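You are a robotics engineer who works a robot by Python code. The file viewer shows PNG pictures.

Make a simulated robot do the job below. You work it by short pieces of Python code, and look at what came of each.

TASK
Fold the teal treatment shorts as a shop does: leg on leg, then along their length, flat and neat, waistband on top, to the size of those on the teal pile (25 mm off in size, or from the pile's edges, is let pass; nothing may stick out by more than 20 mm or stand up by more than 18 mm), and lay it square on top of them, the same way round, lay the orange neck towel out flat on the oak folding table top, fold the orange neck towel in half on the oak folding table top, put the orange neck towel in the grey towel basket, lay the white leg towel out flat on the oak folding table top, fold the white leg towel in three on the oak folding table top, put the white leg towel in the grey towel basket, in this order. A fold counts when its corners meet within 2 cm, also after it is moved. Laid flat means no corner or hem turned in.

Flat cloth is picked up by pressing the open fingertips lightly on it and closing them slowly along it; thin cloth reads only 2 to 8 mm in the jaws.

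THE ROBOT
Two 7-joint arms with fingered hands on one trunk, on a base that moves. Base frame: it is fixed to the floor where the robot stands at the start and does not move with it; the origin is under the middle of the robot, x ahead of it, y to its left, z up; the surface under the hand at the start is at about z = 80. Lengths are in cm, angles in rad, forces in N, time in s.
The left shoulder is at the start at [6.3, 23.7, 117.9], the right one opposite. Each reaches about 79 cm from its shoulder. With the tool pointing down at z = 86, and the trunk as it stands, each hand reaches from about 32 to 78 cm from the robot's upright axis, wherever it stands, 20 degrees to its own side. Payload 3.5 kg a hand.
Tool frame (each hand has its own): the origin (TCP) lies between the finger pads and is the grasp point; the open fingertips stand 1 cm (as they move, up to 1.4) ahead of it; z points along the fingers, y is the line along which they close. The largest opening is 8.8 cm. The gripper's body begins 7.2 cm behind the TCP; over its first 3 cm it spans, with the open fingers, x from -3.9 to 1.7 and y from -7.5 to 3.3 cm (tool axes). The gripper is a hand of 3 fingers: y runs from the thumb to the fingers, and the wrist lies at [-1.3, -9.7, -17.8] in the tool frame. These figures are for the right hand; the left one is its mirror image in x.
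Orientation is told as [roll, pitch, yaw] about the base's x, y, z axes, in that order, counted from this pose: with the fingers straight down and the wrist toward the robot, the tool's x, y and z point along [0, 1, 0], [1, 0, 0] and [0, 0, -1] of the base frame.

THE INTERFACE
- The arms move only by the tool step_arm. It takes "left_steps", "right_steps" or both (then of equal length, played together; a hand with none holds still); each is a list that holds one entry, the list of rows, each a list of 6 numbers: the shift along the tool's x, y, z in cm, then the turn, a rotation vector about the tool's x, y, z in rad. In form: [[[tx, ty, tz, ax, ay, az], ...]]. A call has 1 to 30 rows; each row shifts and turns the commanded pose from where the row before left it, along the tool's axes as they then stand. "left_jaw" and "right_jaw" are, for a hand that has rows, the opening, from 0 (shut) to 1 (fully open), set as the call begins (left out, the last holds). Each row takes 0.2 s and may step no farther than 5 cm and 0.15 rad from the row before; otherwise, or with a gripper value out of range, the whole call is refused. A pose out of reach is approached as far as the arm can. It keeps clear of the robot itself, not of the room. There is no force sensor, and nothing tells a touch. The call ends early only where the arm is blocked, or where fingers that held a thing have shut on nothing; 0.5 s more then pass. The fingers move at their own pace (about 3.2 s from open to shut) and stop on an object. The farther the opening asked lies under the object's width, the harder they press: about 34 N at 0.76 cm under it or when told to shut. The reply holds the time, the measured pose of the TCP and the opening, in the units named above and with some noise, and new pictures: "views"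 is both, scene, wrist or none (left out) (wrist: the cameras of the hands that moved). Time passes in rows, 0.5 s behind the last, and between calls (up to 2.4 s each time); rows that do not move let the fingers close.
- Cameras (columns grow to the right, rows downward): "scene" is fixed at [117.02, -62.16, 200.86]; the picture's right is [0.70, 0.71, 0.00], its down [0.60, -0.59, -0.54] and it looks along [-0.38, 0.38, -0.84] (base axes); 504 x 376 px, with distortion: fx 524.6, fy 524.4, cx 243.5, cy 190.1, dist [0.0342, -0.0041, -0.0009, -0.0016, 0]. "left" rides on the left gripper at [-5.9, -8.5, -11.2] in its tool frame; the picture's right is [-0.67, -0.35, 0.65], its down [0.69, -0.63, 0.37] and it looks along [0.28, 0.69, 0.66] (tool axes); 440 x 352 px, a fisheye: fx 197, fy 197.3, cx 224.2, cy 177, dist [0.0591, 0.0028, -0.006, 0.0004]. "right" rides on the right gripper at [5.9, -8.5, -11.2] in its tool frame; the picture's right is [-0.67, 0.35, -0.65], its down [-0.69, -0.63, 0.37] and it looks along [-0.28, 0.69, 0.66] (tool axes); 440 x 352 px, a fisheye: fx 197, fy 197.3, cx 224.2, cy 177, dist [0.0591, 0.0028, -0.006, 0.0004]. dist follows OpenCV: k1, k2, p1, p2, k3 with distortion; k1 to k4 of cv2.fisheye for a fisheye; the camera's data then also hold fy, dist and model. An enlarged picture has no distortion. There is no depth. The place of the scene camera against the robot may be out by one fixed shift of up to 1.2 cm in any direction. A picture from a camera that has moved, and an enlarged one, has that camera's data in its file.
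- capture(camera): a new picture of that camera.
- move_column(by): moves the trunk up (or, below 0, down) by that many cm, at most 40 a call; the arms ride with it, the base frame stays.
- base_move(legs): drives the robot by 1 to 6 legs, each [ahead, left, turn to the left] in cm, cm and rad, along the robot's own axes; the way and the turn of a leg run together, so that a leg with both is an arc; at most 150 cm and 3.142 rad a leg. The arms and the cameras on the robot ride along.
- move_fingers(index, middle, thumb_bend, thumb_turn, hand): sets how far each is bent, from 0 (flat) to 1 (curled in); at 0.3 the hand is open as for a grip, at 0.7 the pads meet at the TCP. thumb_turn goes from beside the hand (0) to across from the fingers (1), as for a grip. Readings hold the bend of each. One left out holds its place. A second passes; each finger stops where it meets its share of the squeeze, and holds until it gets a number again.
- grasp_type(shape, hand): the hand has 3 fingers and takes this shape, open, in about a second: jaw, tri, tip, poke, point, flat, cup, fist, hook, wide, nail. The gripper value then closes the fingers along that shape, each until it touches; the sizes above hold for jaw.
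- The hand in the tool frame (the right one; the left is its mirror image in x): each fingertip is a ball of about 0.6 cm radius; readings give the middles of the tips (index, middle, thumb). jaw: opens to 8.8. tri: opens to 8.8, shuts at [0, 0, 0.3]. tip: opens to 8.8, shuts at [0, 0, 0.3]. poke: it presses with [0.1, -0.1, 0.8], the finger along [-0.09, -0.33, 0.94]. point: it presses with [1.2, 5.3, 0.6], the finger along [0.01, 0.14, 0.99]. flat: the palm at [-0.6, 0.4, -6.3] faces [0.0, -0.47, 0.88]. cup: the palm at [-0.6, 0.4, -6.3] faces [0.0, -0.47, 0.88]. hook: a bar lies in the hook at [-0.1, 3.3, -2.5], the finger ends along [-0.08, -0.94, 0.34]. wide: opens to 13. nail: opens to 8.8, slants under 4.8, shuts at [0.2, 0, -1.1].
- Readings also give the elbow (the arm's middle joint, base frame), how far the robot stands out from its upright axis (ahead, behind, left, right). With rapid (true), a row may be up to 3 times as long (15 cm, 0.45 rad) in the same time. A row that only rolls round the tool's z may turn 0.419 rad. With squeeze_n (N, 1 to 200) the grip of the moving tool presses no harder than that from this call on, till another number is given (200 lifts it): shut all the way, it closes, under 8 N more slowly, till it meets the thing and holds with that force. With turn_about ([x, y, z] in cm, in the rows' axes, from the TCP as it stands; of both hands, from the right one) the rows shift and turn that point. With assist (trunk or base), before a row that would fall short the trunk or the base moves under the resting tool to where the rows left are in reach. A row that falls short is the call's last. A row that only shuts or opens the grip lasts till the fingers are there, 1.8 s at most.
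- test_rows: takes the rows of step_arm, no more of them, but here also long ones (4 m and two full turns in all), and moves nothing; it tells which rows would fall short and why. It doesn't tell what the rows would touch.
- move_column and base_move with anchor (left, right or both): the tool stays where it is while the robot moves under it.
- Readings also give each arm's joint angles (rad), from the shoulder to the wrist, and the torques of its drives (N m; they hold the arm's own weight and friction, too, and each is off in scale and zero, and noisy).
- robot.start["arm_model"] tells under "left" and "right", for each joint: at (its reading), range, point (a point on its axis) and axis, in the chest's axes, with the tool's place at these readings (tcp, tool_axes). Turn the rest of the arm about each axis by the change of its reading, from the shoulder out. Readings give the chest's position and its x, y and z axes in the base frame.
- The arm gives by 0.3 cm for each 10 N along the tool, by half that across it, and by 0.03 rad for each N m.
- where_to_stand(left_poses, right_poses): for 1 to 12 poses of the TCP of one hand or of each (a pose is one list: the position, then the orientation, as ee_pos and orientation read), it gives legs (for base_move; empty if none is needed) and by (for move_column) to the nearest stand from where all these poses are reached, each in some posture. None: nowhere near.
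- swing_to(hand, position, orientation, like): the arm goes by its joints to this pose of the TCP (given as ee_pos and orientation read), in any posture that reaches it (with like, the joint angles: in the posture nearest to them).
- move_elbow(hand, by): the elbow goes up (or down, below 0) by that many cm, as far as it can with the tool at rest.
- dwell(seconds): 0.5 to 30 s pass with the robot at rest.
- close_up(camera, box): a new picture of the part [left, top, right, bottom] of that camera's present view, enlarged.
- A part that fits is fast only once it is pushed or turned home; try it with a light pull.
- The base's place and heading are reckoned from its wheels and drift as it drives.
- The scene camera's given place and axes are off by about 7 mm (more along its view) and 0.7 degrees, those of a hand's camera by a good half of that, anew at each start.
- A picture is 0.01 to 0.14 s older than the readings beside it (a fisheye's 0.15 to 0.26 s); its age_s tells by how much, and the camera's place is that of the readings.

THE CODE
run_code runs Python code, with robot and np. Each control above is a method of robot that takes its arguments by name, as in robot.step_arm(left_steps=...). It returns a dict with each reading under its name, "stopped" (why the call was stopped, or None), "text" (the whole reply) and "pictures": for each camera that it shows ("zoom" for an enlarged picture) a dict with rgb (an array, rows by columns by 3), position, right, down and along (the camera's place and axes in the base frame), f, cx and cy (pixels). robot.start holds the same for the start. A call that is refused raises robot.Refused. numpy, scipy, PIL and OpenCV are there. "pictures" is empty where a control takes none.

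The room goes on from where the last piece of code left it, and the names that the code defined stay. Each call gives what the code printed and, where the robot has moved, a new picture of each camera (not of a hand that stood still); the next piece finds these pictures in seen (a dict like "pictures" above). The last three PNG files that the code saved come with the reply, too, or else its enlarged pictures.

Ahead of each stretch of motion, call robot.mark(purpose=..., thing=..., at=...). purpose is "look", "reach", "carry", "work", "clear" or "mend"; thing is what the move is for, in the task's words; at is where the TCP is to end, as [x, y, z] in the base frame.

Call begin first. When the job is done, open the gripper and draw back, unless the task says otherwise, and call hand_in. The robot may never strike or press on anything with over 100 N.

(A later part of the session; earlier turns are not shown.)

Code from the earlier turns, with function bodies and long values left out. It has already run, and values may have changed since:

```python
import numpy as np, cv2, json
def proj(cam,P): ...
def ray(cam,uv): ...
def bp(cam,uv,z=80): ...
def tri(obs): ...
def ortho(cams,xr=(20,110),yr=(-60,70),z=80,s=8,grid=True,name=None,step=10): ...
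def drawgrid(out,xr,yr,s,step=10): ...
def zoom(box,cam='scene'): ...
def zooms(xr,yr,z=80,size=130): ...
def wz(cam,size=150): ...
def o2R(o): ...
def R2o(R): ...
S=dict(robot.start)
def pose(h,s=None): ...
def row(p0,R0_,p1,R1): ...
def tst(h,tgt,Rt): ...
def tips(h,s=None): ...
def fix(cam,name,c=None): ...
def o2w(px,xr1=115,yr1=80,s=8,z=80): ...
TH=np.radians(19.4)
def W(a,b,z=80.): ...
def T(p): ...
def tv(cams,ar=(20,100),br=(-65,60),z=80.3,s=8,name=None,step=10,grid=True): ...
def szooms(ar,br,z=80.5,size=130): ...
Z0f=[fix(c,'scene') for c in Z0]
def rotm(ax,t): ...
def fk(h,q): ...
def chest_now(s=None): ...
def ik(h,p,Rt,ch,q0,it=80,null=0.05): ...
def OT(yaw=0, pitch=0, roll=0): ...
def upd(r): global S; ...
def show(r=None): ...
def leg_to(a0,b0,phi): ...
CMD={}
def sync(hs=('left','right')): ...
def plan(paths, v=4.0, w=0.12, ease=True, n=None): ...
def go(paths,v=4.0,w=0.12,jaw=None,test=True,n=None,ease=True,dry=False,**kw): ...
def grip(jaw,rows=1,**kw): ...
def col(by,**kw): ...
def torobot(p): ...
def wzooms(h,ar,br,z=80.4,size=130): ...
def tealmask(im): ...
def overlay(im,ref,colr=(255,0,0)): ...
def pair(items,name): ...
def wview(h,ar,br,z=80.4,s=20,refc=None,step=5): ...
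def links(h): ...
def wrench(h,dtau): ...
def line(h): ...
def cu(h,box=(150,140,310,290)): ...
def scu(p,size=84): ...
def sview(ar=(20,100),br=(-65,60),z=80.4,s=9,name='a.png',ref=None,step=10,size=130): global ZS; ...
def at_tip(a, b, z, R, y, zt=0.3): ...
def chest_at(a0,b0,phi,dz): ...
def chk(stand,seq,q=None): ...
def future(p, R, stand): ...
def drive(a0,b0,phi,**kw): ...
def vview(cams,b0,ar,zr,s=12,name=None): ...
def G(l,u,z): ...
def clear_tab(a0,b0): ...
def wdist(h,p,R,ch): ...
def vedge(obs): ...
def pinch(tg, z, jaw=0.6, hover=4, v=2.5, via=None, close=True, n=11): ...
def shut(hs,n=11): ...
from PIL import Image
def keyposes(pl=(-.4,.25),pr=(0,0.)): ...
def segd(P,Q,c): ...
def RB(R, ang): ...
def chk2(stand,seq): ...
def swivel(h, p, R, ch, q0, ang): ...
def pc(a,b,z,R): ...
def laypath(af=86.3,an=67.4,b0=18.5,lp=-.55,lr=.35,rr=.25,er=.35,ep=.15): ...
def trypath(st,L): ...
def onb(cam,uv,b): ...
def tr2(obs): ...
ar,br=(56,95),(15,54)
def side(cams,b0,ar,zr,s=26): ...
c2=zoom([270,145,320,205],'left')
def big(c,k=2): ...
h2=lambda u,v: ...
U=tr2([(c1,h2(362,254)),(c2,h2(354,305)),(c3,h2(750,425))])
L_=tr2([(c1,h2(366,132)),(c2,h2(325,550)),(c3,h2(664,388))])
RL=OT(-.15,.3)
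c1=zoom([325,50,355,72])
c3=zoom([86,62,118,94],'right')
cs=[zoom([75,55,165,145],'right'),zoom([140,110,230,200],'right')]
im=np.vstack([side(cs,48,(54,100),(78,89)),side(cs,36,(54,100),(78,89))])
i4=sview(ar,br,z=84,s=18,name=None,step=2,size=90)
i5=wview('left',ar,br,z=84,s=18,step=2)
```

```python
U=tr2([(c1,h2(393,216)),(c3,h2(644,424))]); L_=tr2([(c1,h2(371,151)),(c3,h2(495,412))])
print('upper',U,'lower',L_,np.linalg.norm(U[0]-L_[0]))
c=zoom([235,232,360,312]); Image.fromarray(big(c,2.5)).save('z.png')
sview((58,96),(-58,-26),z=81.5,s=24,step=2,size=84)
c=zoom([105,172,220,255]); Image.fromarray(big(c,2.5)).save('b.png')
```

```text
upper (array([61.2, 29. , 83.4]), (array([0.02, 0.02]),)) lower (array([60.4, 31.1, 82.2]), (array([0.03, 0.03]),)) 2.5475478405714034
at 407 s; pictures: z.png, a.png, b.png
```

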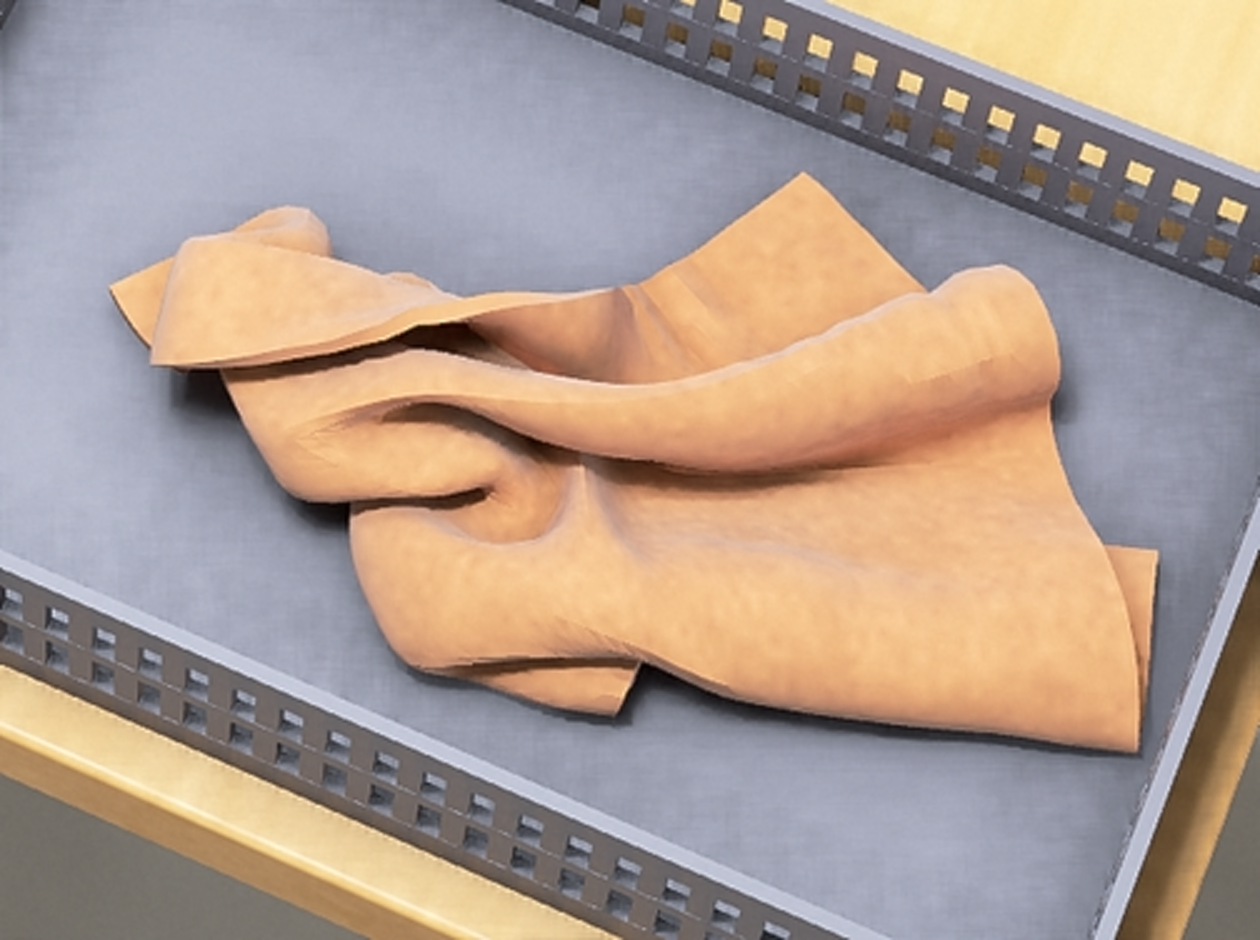

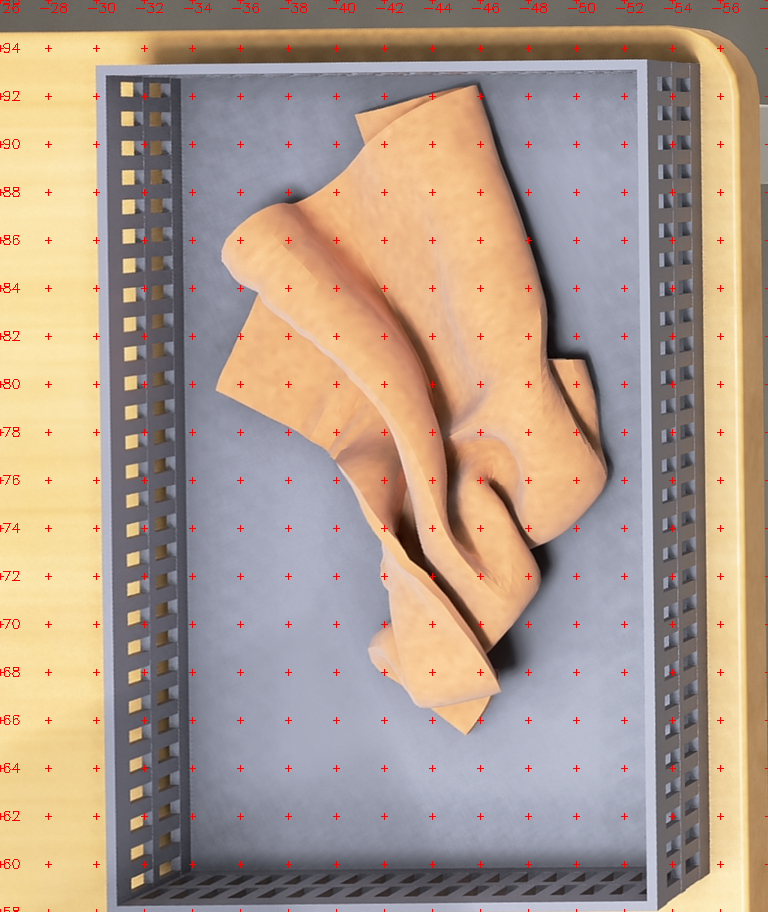

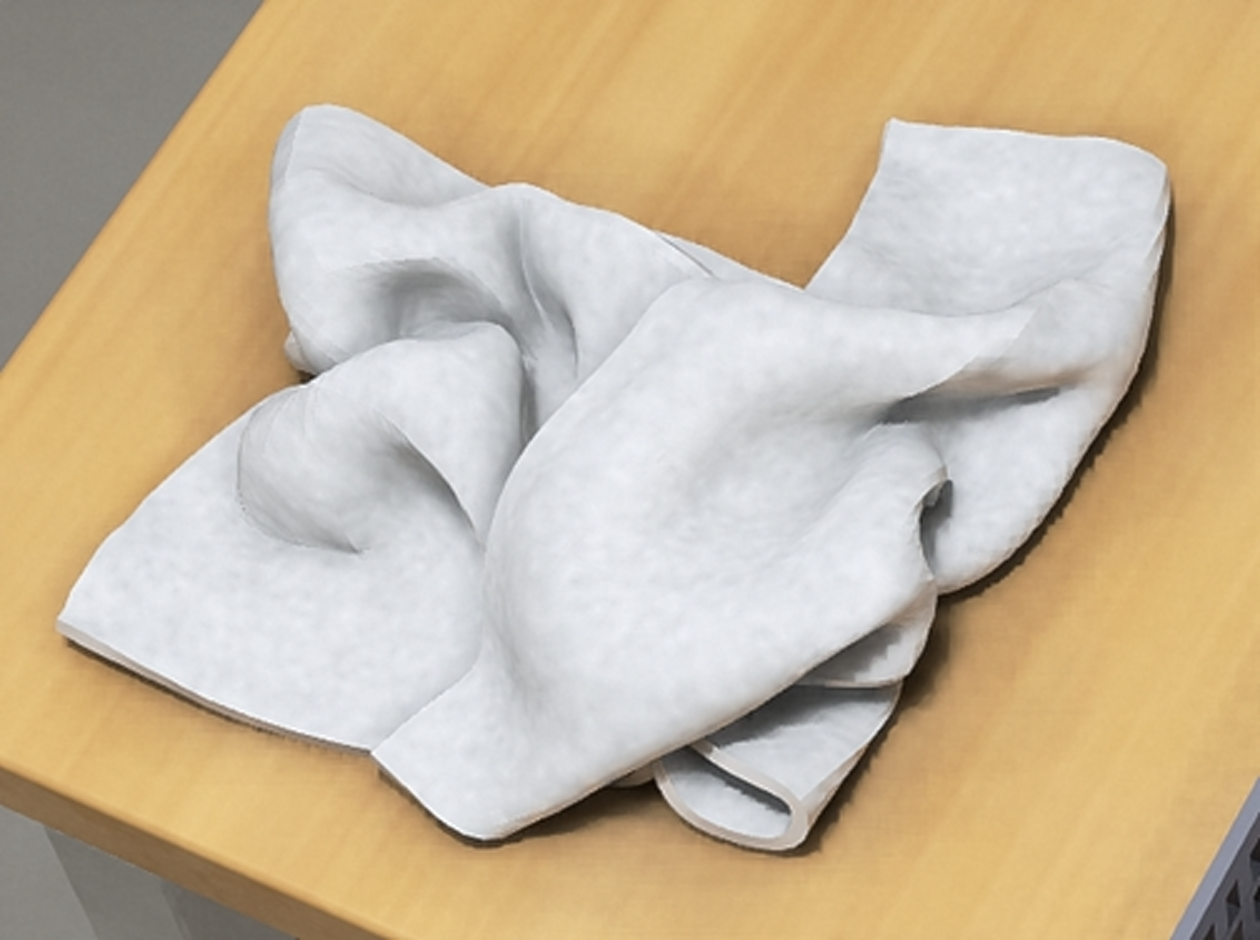

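```python
robot.mark(purpose='reach',thing='orange neck towel',at=W(62,-41,100).tolist())
go({'right':[(W(71,2,92),OT(.8,-.45)),(W(66,2,100),OT(.2,-.15))]},v=3.5,jaw={'right':.55})
drive(0,6,5,anchor='both'); show()
if not S['stopped']:
    drive(-.3,-18,-12); show()
```

```text
left T [53.12 32.02 95.99] rpy [-0.003  0.052 -0.306] w 5.32 q [1.72, 1.16, -1.14, 2.1, 1.75, -1.48, 1.36] elb [ 31.  61. 112.]
right T [ 65.93   2.04 100.04] rpy [-0.002 -0.148  0.188] w 4.83 q [-0.83, 2.43, 1.25, 1.87, 1.59, -1.1, 1.48] elb [ 37. -25. 121.]
t 413.6 base [ 4.5 13.8] 10.2 chest [4.46, 16.8, 106.42] pitch 0.252 travel [-14.7, 30.7] stopped None
left T [ 51.67 -18.84  96.  ] rpy [-0.002  0.054 -0.69 ] w 5.32 q [1.72, 1.16, -1.14, 2.11, 1.75, -1.48, 1.36] elb [ 42.  16. 112.]
right T [ 52.34 -51.43 100.01] rpy [ 0.    -0.148 -0.196] w 4.83 q [-0.83, 2.43, 1.25, 1.87, 1.59, -1.1, 1.48] elb [ 16. -66. 121.]
t 416.1 base [  0.3 -17.6] -11.6 chest [10.93, -16.3, 106.42] pitch 0.252 travel [-14.7, 30.7] stopped None
at 416 s; pictures: scene, right, left
```

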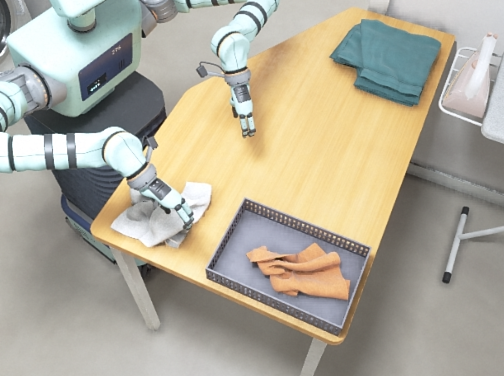

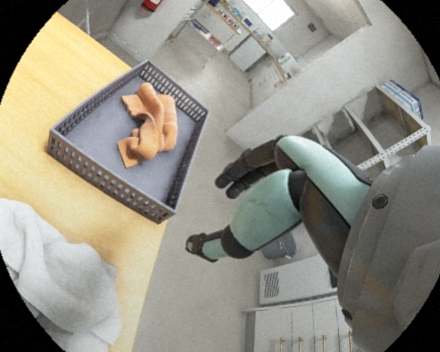

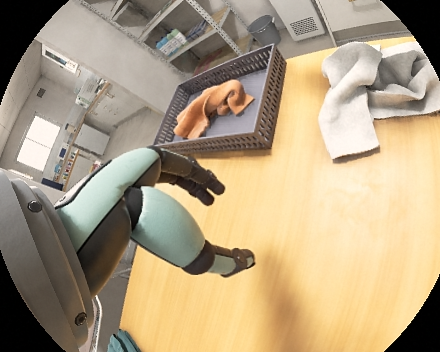

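```python
sview((20,100),(-65,60),name='a.png',ref=Z0f)
cr=zoom([105,72,195,178],'right'); cl=zoom([165,68,265,148],'left')
Image.fromarray(big(cr)).save('z.png'); Image.fromarray(big(cl)).save('b.png'); print(cr['rgb'].shape,cl['rgb'].shape)
```

```text
(440, 440, 3) (440, 440, 3)
at 416 s; pictures: a.png, z.png, b.png
```

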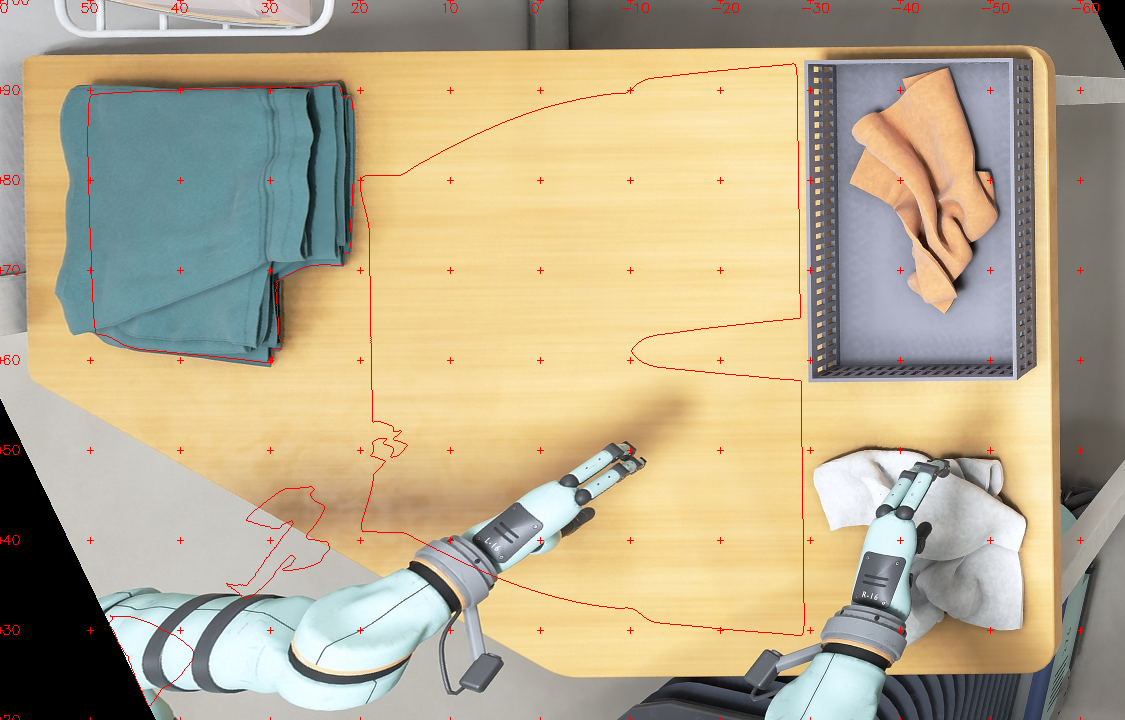

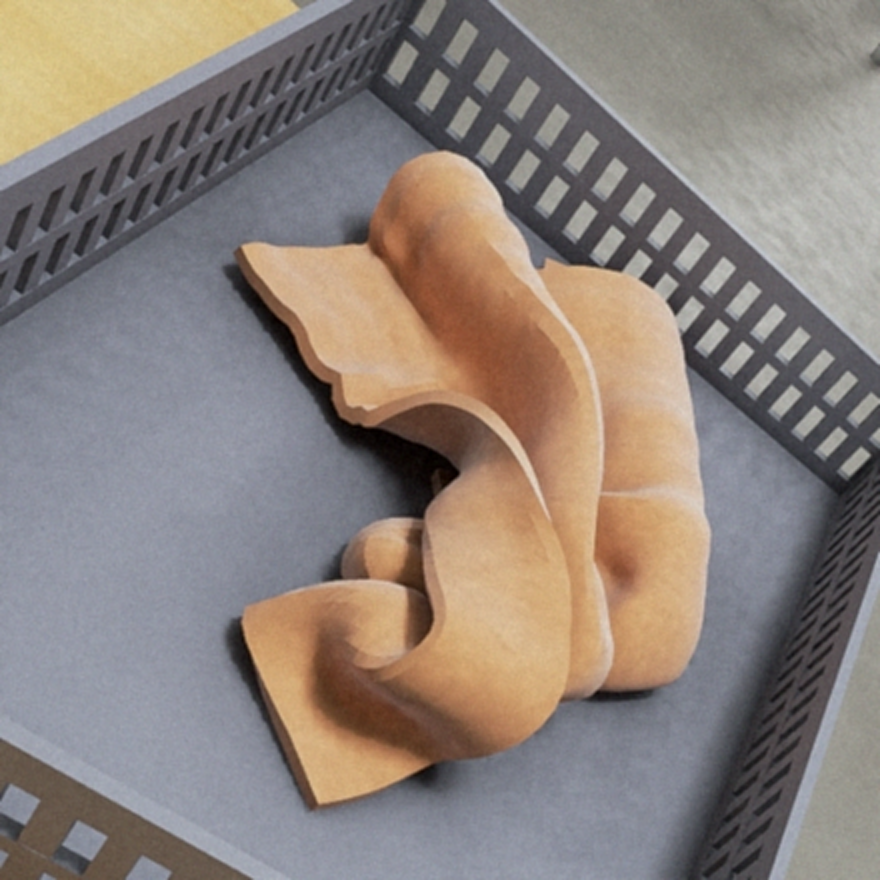

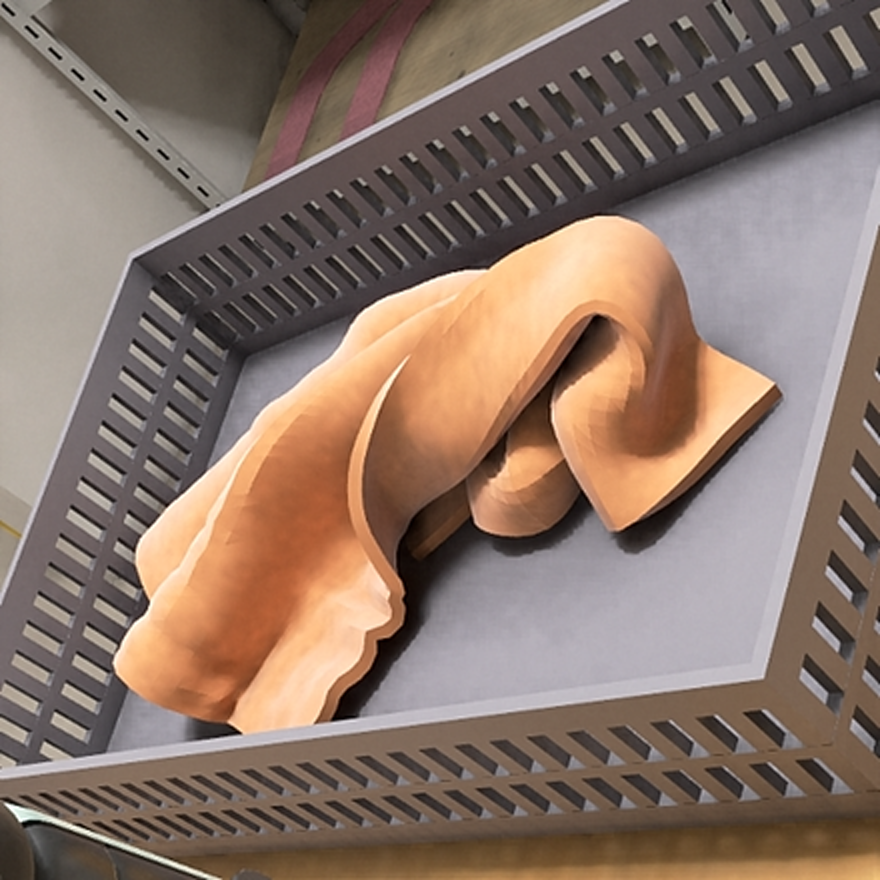

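```python
cr=zoom([112,125,162,175],'right'); cl=zoom([205,75,260,125],'left'); cs_=zoom([243,240,300,283])
Image.fromarray(big(cr)).save('z.png'); Image.fromarray(big(cl)).save('b.png'); Image.fromarray(big(cs_)).save('a.png')
print(T(cr['position']),T(cl['position']),T(cs_['position']))
```

```text
[ 43.51960799 -43.71769688 109.76      ] [ 41.87988156 -18.268082   107.75      ] [ 89.72877948 -97.50021607 200.86      ]
at 416 s; pictures: z.png, b.png, a.png
```

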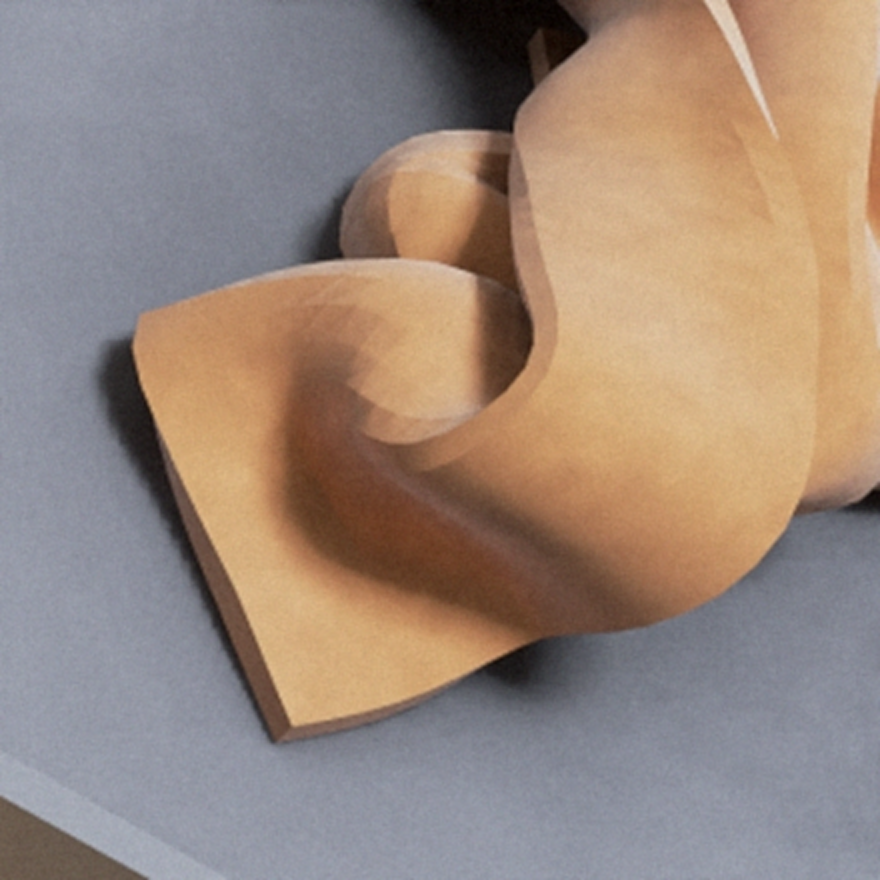

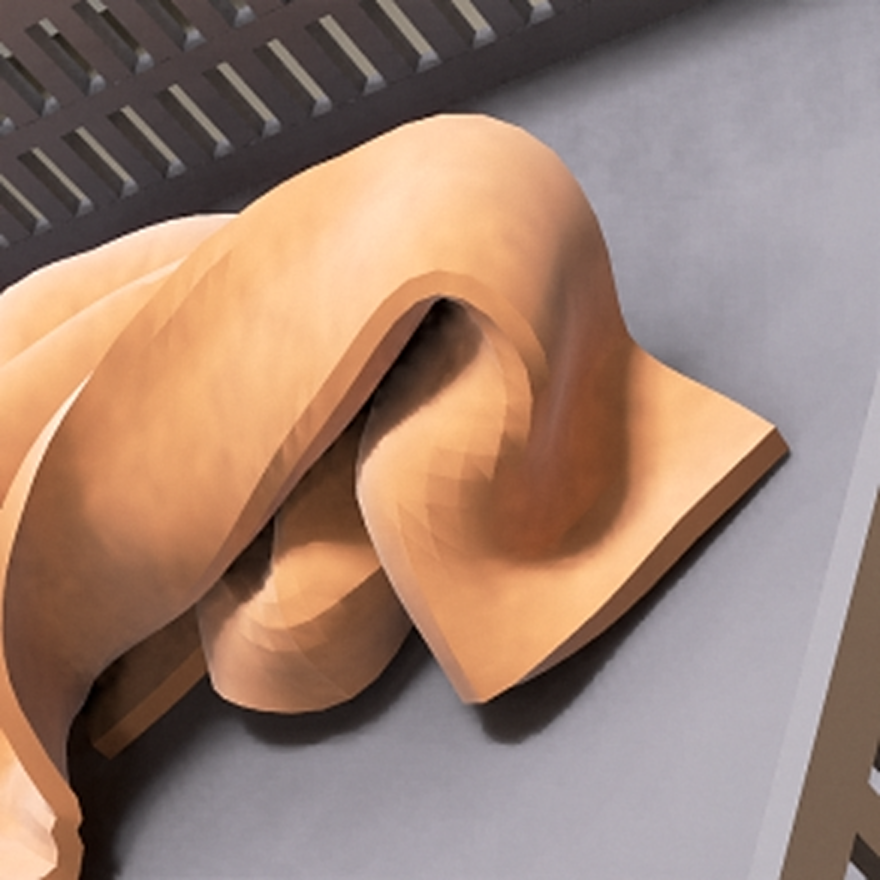

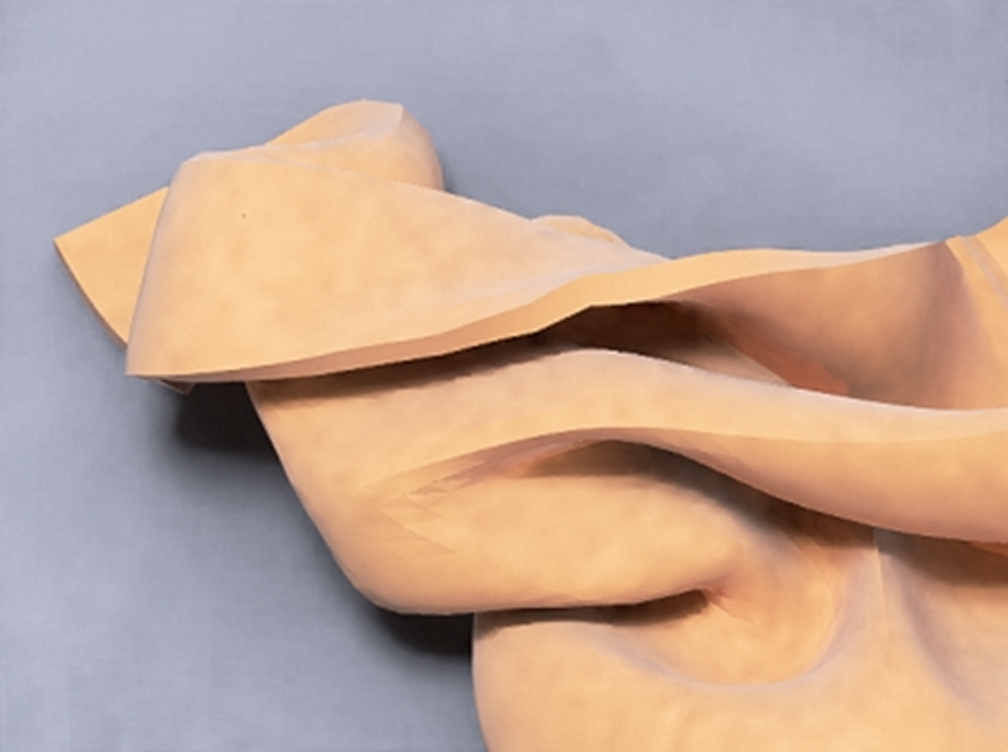

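```python
print('D top',tr2([(cr,h2(293,726)),(cl,h2(775,426)),(cs_,h2(56,238))]))
print('D bottom',tr2([(cr,h2(279,742)),(cl,h2(790,451))]))
print('tip',tr2([(cr,h2(135,335)),(cl,h2(478,700)),(cs_,h2(365,100))]))
print('hump',tr2([(cr,h2(790,530)),(cl,h2(480,115)),(cs_,h2(128,375))]))
cr2=zoom([112,85,162,135],'right'); cs2=zoom([285,238,342,281])
Image.fromarray(big(cr2)).save('z.png'); Image.fromarray(big(cs2)).save('a.png')
i5=wview('right',(58,96),(-58,-26),z=81,s=20,step=2); i4=sview((58,96),(-58,-26),z=81,s=20,step=2,size=84,name=None); pair([i4,i5],'b.png')
```

```text
D top (array([ 65.5, -44.5,  81. ]), (array([0.01, 0.72, 0.72]),))
D bottom (array([ 66.3, -44.5,  80. ]), (array([0.27, 0.27]),))
tip (array([ 68.8, -40.6,  81.5]), (array([0.15, 1.06, 0.92]),))
hump (array([ 68.4, -47.4,  85.2]), (array([0.13, 0.98, 1.1 ]),))
at 416 s; pictures: z.png, a.png, b.png
```

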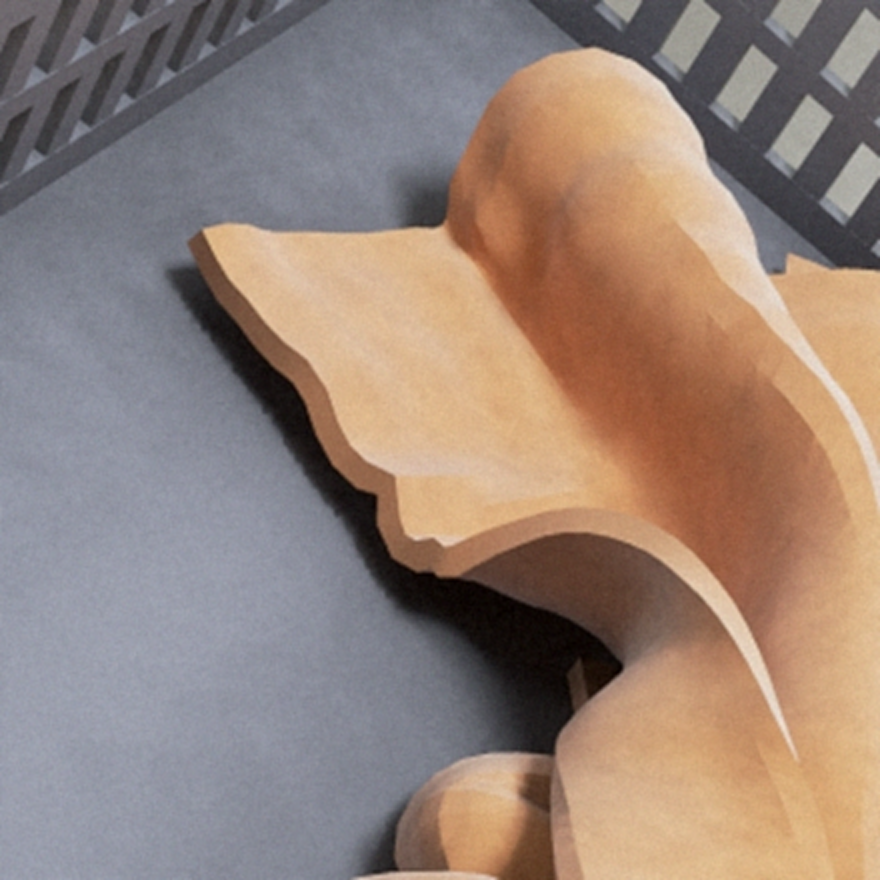

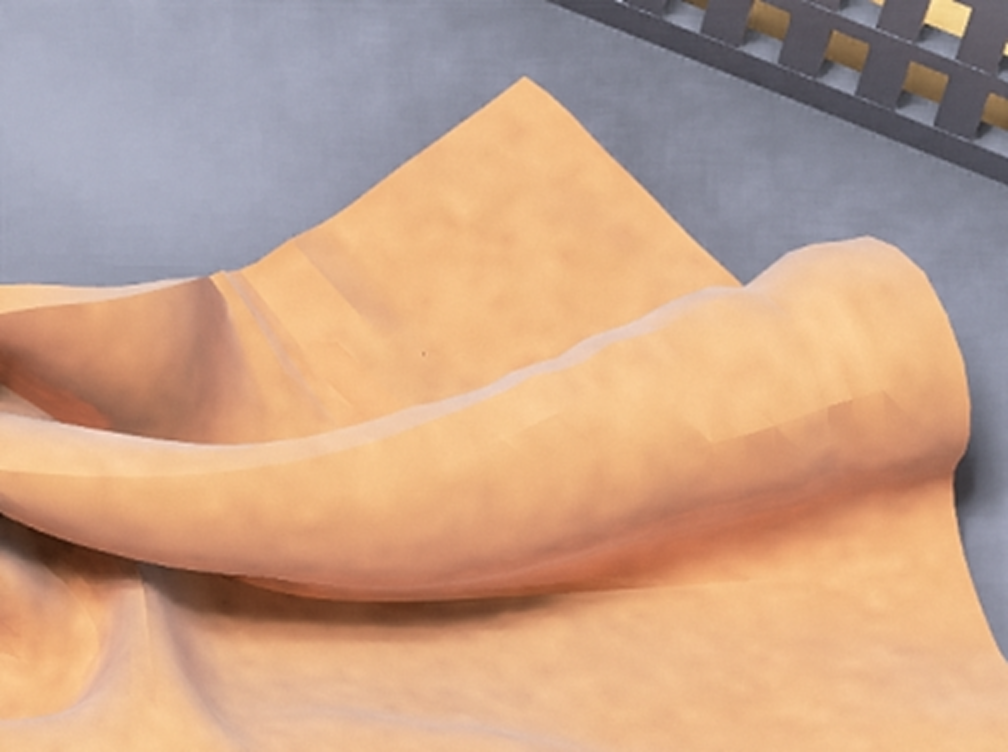

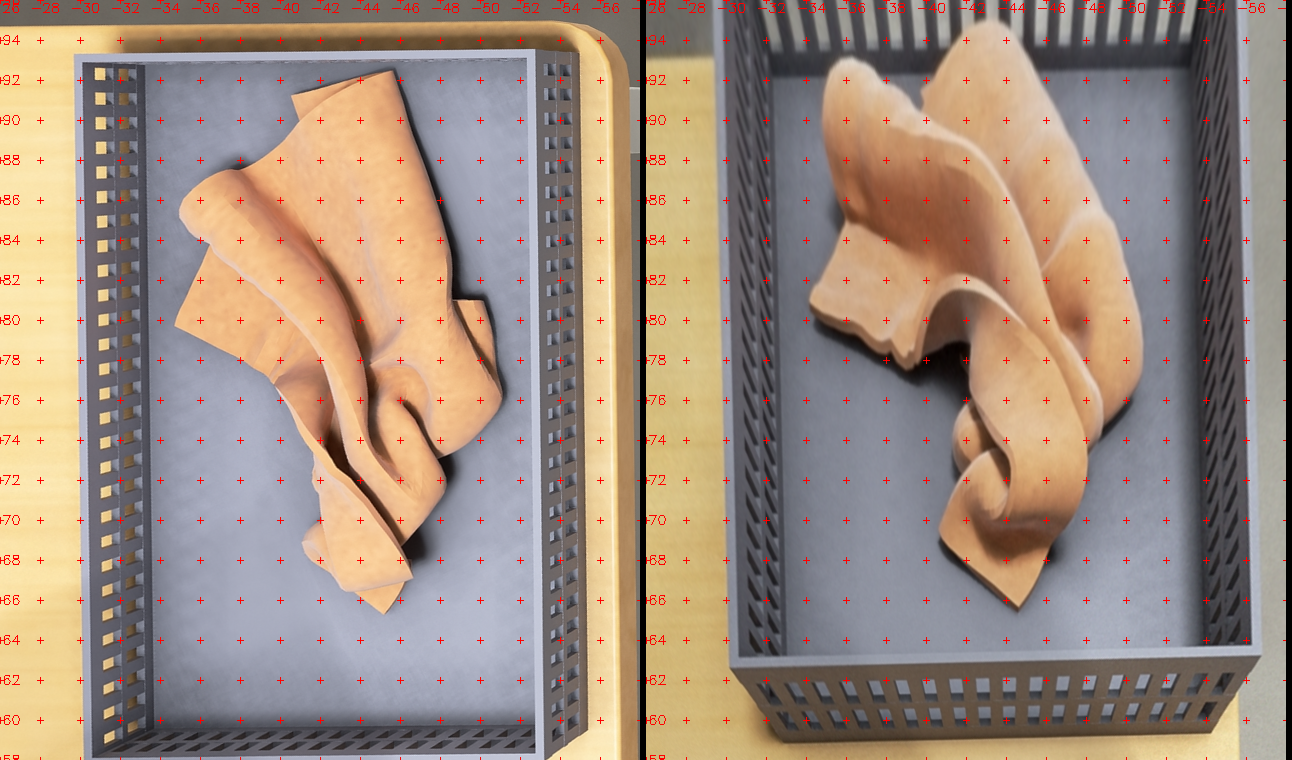

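```python
robot.mark(purpose='reach',thing='orange neck towel',at=W(80.4,-37.4,81.3).tolist())
drive(.6,-19,12); show()
RA=OT(-.4,-.08)
go({'right':[(W(76,-35.5,93),OT(-.2,-.15)),(W(80.4,-37.4,86),RA),(W(80.4,-37.4,81.3),RA)]},dry=True)
```

```text
left T [47.96  0.45 95.99] rpy [-0.003  0.052 -0.281] w 5.32 q [1.72, 1.16, -1.14, 2.11, 1.75, -1.48, 1.36] elb [ 25.  29. 112.]
right T [ 61.54 -29.18 100.06] rpy [-0.002 -0.148  0.214] w 4.83 q [-0.83, 2.43, 1.25, 1.87, 1.59, -1.1, 1.48] elb [ 34. -57. 121.]
t 417.6 base [ -0.  -19.4] 11.5 chest [10.91, -15.57, 106.42] pitch 0.252 travel [-14.7, 30.7] stopped None
TEST 10 right hand would fall short: row 4, 5, 6, 7, 8, 9, 10 (row 4: joint 1, 2 at its end (1 is at the shoulder); short by 2.2 cm and 0.052 rad; another posture of the arm reaches the last pose; with assist the robot looks for a place from which the rows are in reach)
right fingertips at the last pose, as now bent (base frame): [[91.3, -8.4, 81.1], [91.2, -9.8, 81.2], [85.2, -8.5, 80.8]]
at 418 s; pictures: scene, right, left
```

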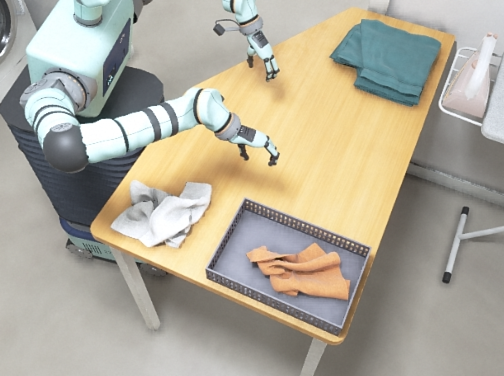

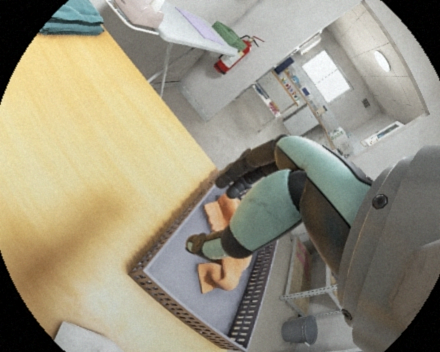

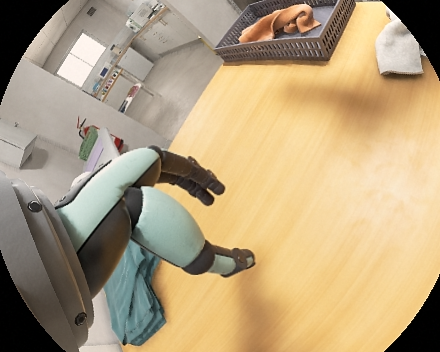

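```python
Rh=OT(-.3,-.12); ph=W(78,-36.5,94)
ch=chest_now()
q,e,er,Pj=ik('right',ph,Rh,ch,[1.4,.9,-1.0,1.3,1.5,-1.5,1.4]); print(q.round(2),e,er,T(Pj[3]).round())
q2,e,er,Pj=ik('right',W(80.4,-37.4,81.3),RA,ch,q); print(q2.round(2),e,er,T(Pj[3]).round())
print(S['right_orientation'],TH)
```

```text
[ 1.54  1.01 -1.02  1.23  1.3  -1.58  1.55] 8.881784197001252e-15 3.5526710711806513e-16 [ 44. -51. 107.]
[ 1.41  0.82 -1.05  0.92  1.1  -1.33  1.53] 1.6110097386971715e-14 1.272273212221793e-16 [ 44. -47. 101.]
[-0.002, -0.148, 0.553] 0.3385938748868999
at 418 s; pictures: none, as the robot has not moved
```

```python
r=upd(robot.swing_to(hand='right',position=ph.tolist(),orientation=[0,-.12,float(TH-.3)],like=q.tolist())); sync(); show()
i5=wview('right',(62,96),(-54,-26),z=81.5,s=22,step=2); i4=sview((62,96),(-54,-26),z=81.5,s=22,step=2,size=84,name=None); pair([i4,i5],'b.png')
```

```text
left T [48.    0.39 95.98] rpy [-0.002  0.052 -0.281] w 5.32 q [1.72, 1.16, -1.13, 2.11, 1.75, -1.49, 1.36] elb [ 25.  29. 112.]
right T [ 78.02 -36.53  94.02] rpy [-0.    -0.117 -0.302] w 4.83 q [1.52, 1.01, -0.96, 1.25, 1.29, -1.62, 1.56] elb [ 44. -52. 106.]
t 421.9 base [ -0.  -19.4] 11.5 chest [11.02, -15.58, 106.4] pitch 0.253 travel [-14.7, 30.7] stopped None
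at 422 s; pictures: scene, right, b.png
```

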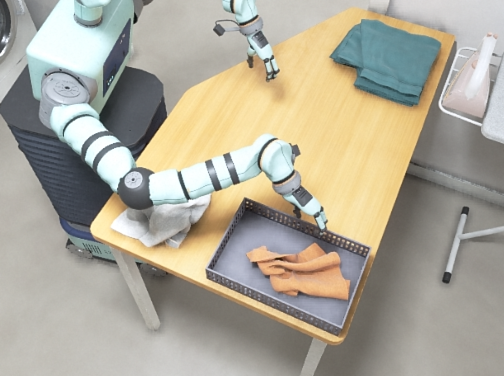

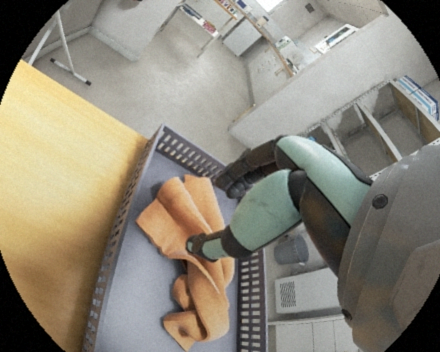

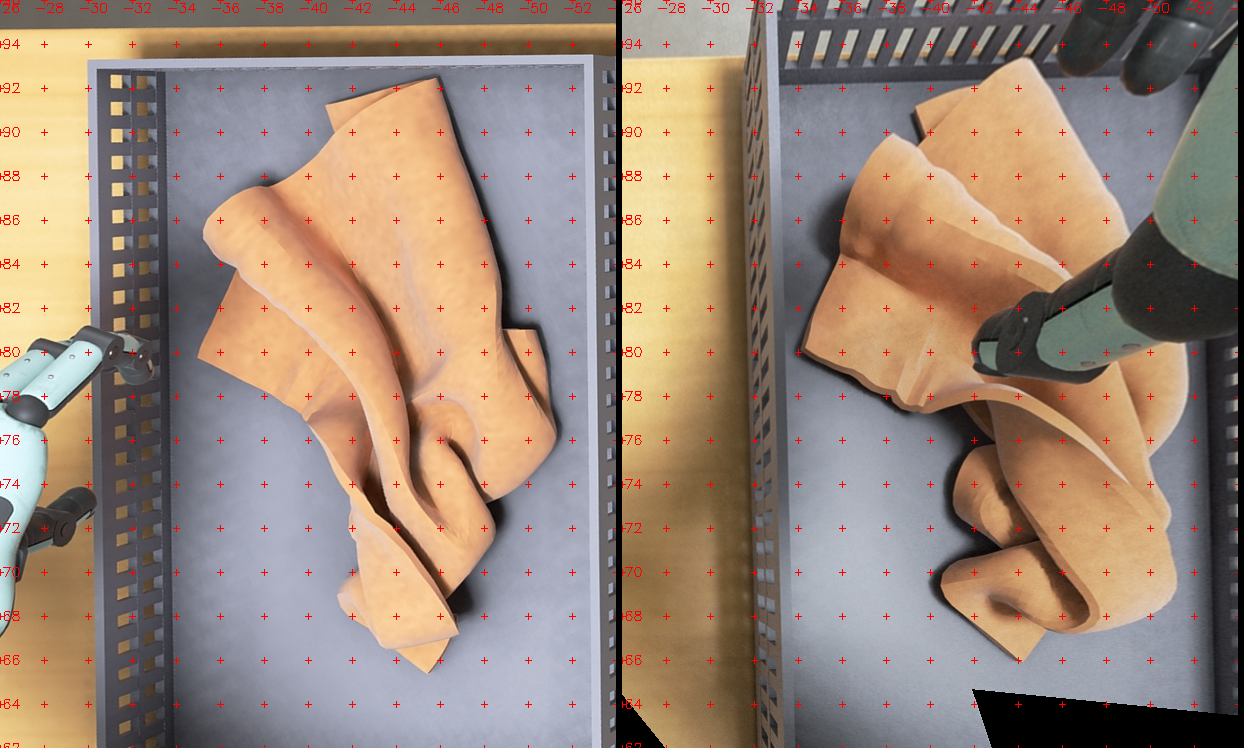

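```python
RA=OT(-.27,-.04)
go({'right':[(W(80.2,-36.9,86),RA),(W(80.4,-36.9,82.3),RA)]},v=2,jaw={'right':.45})
for z in(81.6,81.3,81.1,80.9):
    go({'right':[(W(80.4,-36.9,z),RA)]},v=.7,test=False); print(line('right'))
    if pose('right')[0][2]-CMD['right'][0][2]>.12: break
pair([cu('right',(120,120,300,300))],'b.png')
```

```text
r z 81.63 dz 0.03 a 80.36 b -36.89 tq [14.67, 6.25, 4.71, 0.52, 0.04, 0.05, -0.03] tipz [81.35 81.33 81.29]
r z 81.52 dz 0.22 a 80.43 b -36.89 tq [13.74, 4.86, 3.62, 0.53, 0.16, 0.11, 0.02] tipz [81.4  81.3  81.21]
at 425 s; pictures: scene, right, b.png
```

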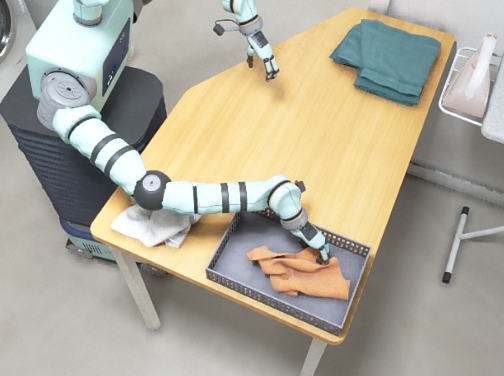

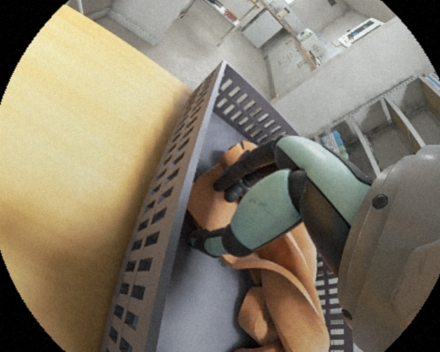

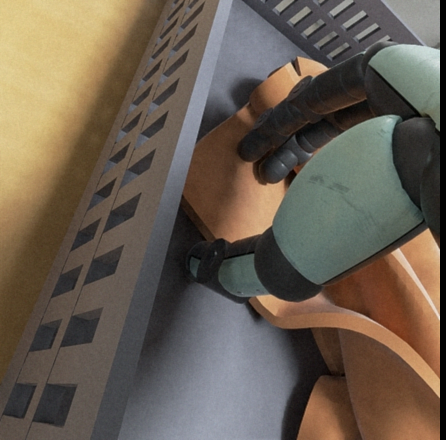

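```python
shut(['right'],9)
i1=cu('right',(120,120,300,300))
robot.mark(purpose='carry',thing='orange neck towel',at=W(56,-18,124).tolist())
go({'right':[(W(80.2,-37.3,86),RA),(W(78.5,-37.5,92),OT(-.2,-.08))]},v=2)
print(S['right_grip_width'],S['right_fingertips'])
pair([i1,cu('right',(120,120,300,300))],'b.png')
```

```text
r z 81.60 dz 0.26 a 80.42 b -36.81 tq [12.49, 5.62, 3.45, 0.44, 0.1, -0.01, -0.04] tipz [81.31 81.36 81.24] 0.0 [[0.55, 0.18, 0.3], [-0.86, -0.02, 0.24], [-0.14, -0.87, 0.32]]
0.0 [[0.48, -0.05, 0.25], [-0.86, -0.02, 0.24], [-0.12, -0.77, 0.19]]
at 431 s; pictures: scene, right, b.png
```

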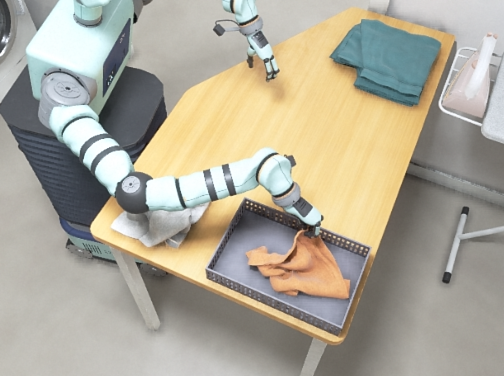

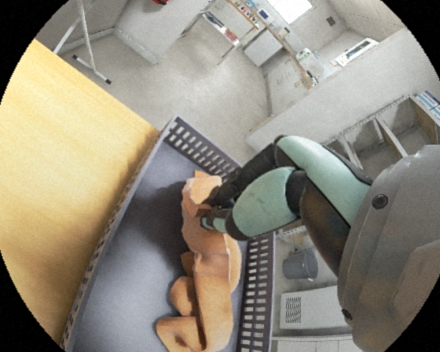

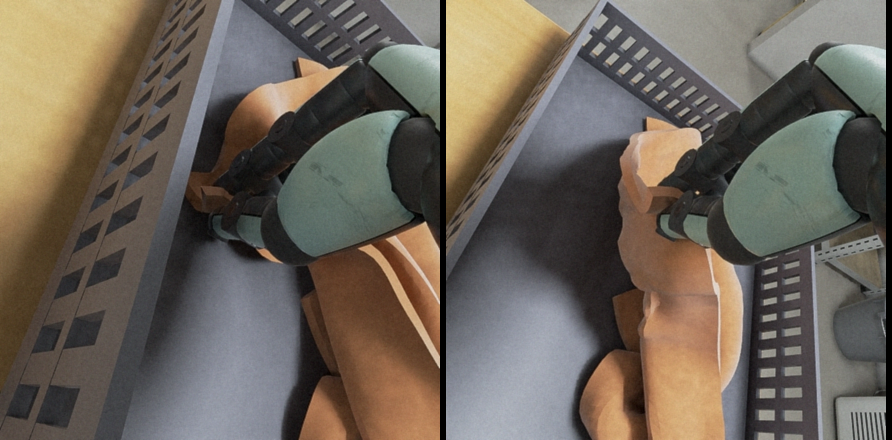

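```python
go({'right':[(W(74,-39.5,108),OT(-.1,-.3)),(W(69,-38,125),OT(0,-.55)),(W(62,-27,130),OT(.1,-.55)),(W(57,-17,128),OT(.15,-.5))],
    'left':[(W(48,2,96.5),OT(-.4,0)),(W(48,5,98),OT(-.6,-.1)),(W(48,7,100),OT(-.8,-.2)),(W(48,8,101),OT(-.9,-.3))]},v=3.2)
r=upd(robot.dwell(seconds=.6)); show()
c=zoom([150,0,340,200]); Image.fromarray(big(c)).save('z.png')
```

```text
left T [ 48.     8.02 100.99] rpy [-0.005 -0.297 -0.896] w 5.32 q [1.28, 1.44, -0.69, 1.96, 2.26, -1.03, -0.04] elb [ 16.  34. 109.]
right T [ 56.91 -16.99 127.89] rpy [-0.002 -0.504  0.153] w 0.0 q [2.24, 0.95, -0.93, 1.68, 1.78, -2.16, 1.86] elb [ 40. -46. 124.]
t 437.4 base [ -0.  -19.4] 11.5 chest [10.89, -15.52, 106.42] pitch 0.252 travel [-14.7, 30.7] stopped None
at 437 s; pictures: scene, right, left, z.png
```

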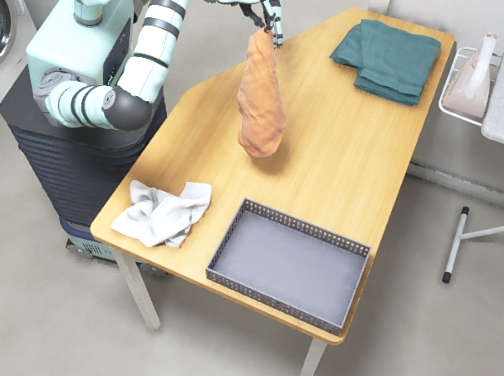

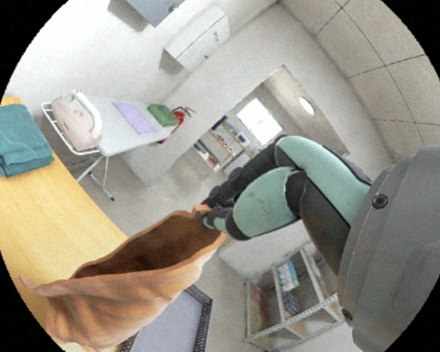

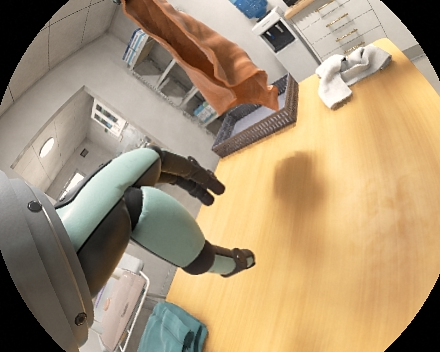

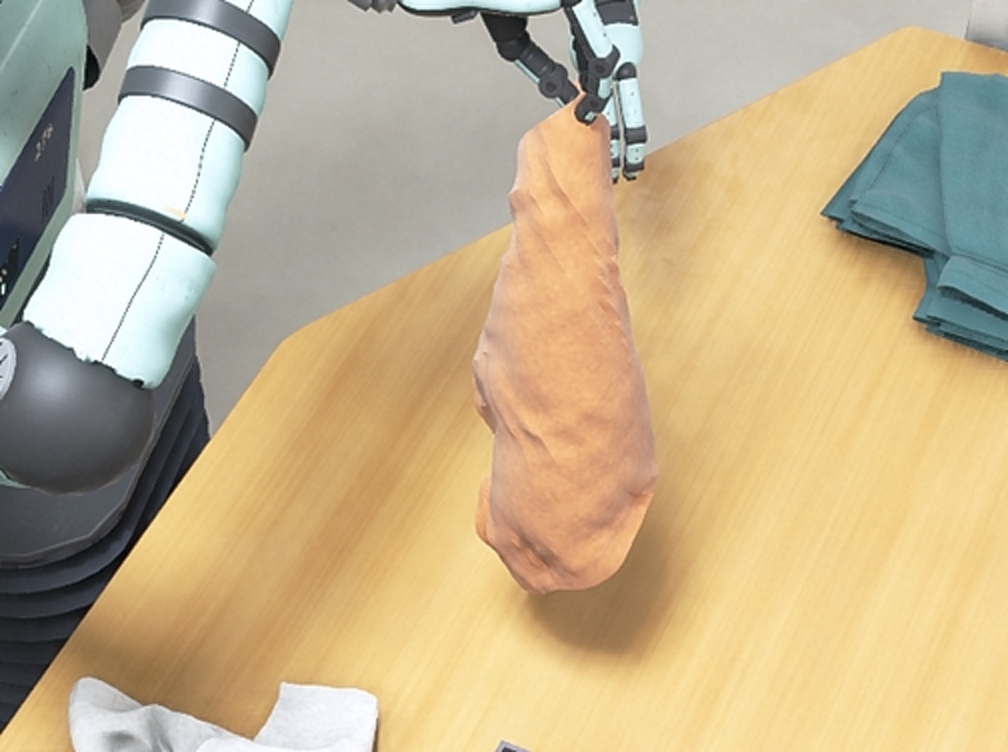

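```python
cl=zoom([150,0,300,150],'left'); cr=zoom([10,190,190,350],'right'); cs_=zoom([210,70,320,170])
Image.fromarray(big(cl,2.4)).save('b.png'); Image.fromarray(big(cr,2.4)).save('a.png'); Image.fromarray(big(cs_,2.4)).save('z.png')
print(T(cr['position']),T(cl['position']))
```

```text
[ 43.22199598 -13.13228325 133.5       ] [ 36.3595763   13.38258986 109.32      ]
at 440 s; pictures: b.png, a.png, z.png
```

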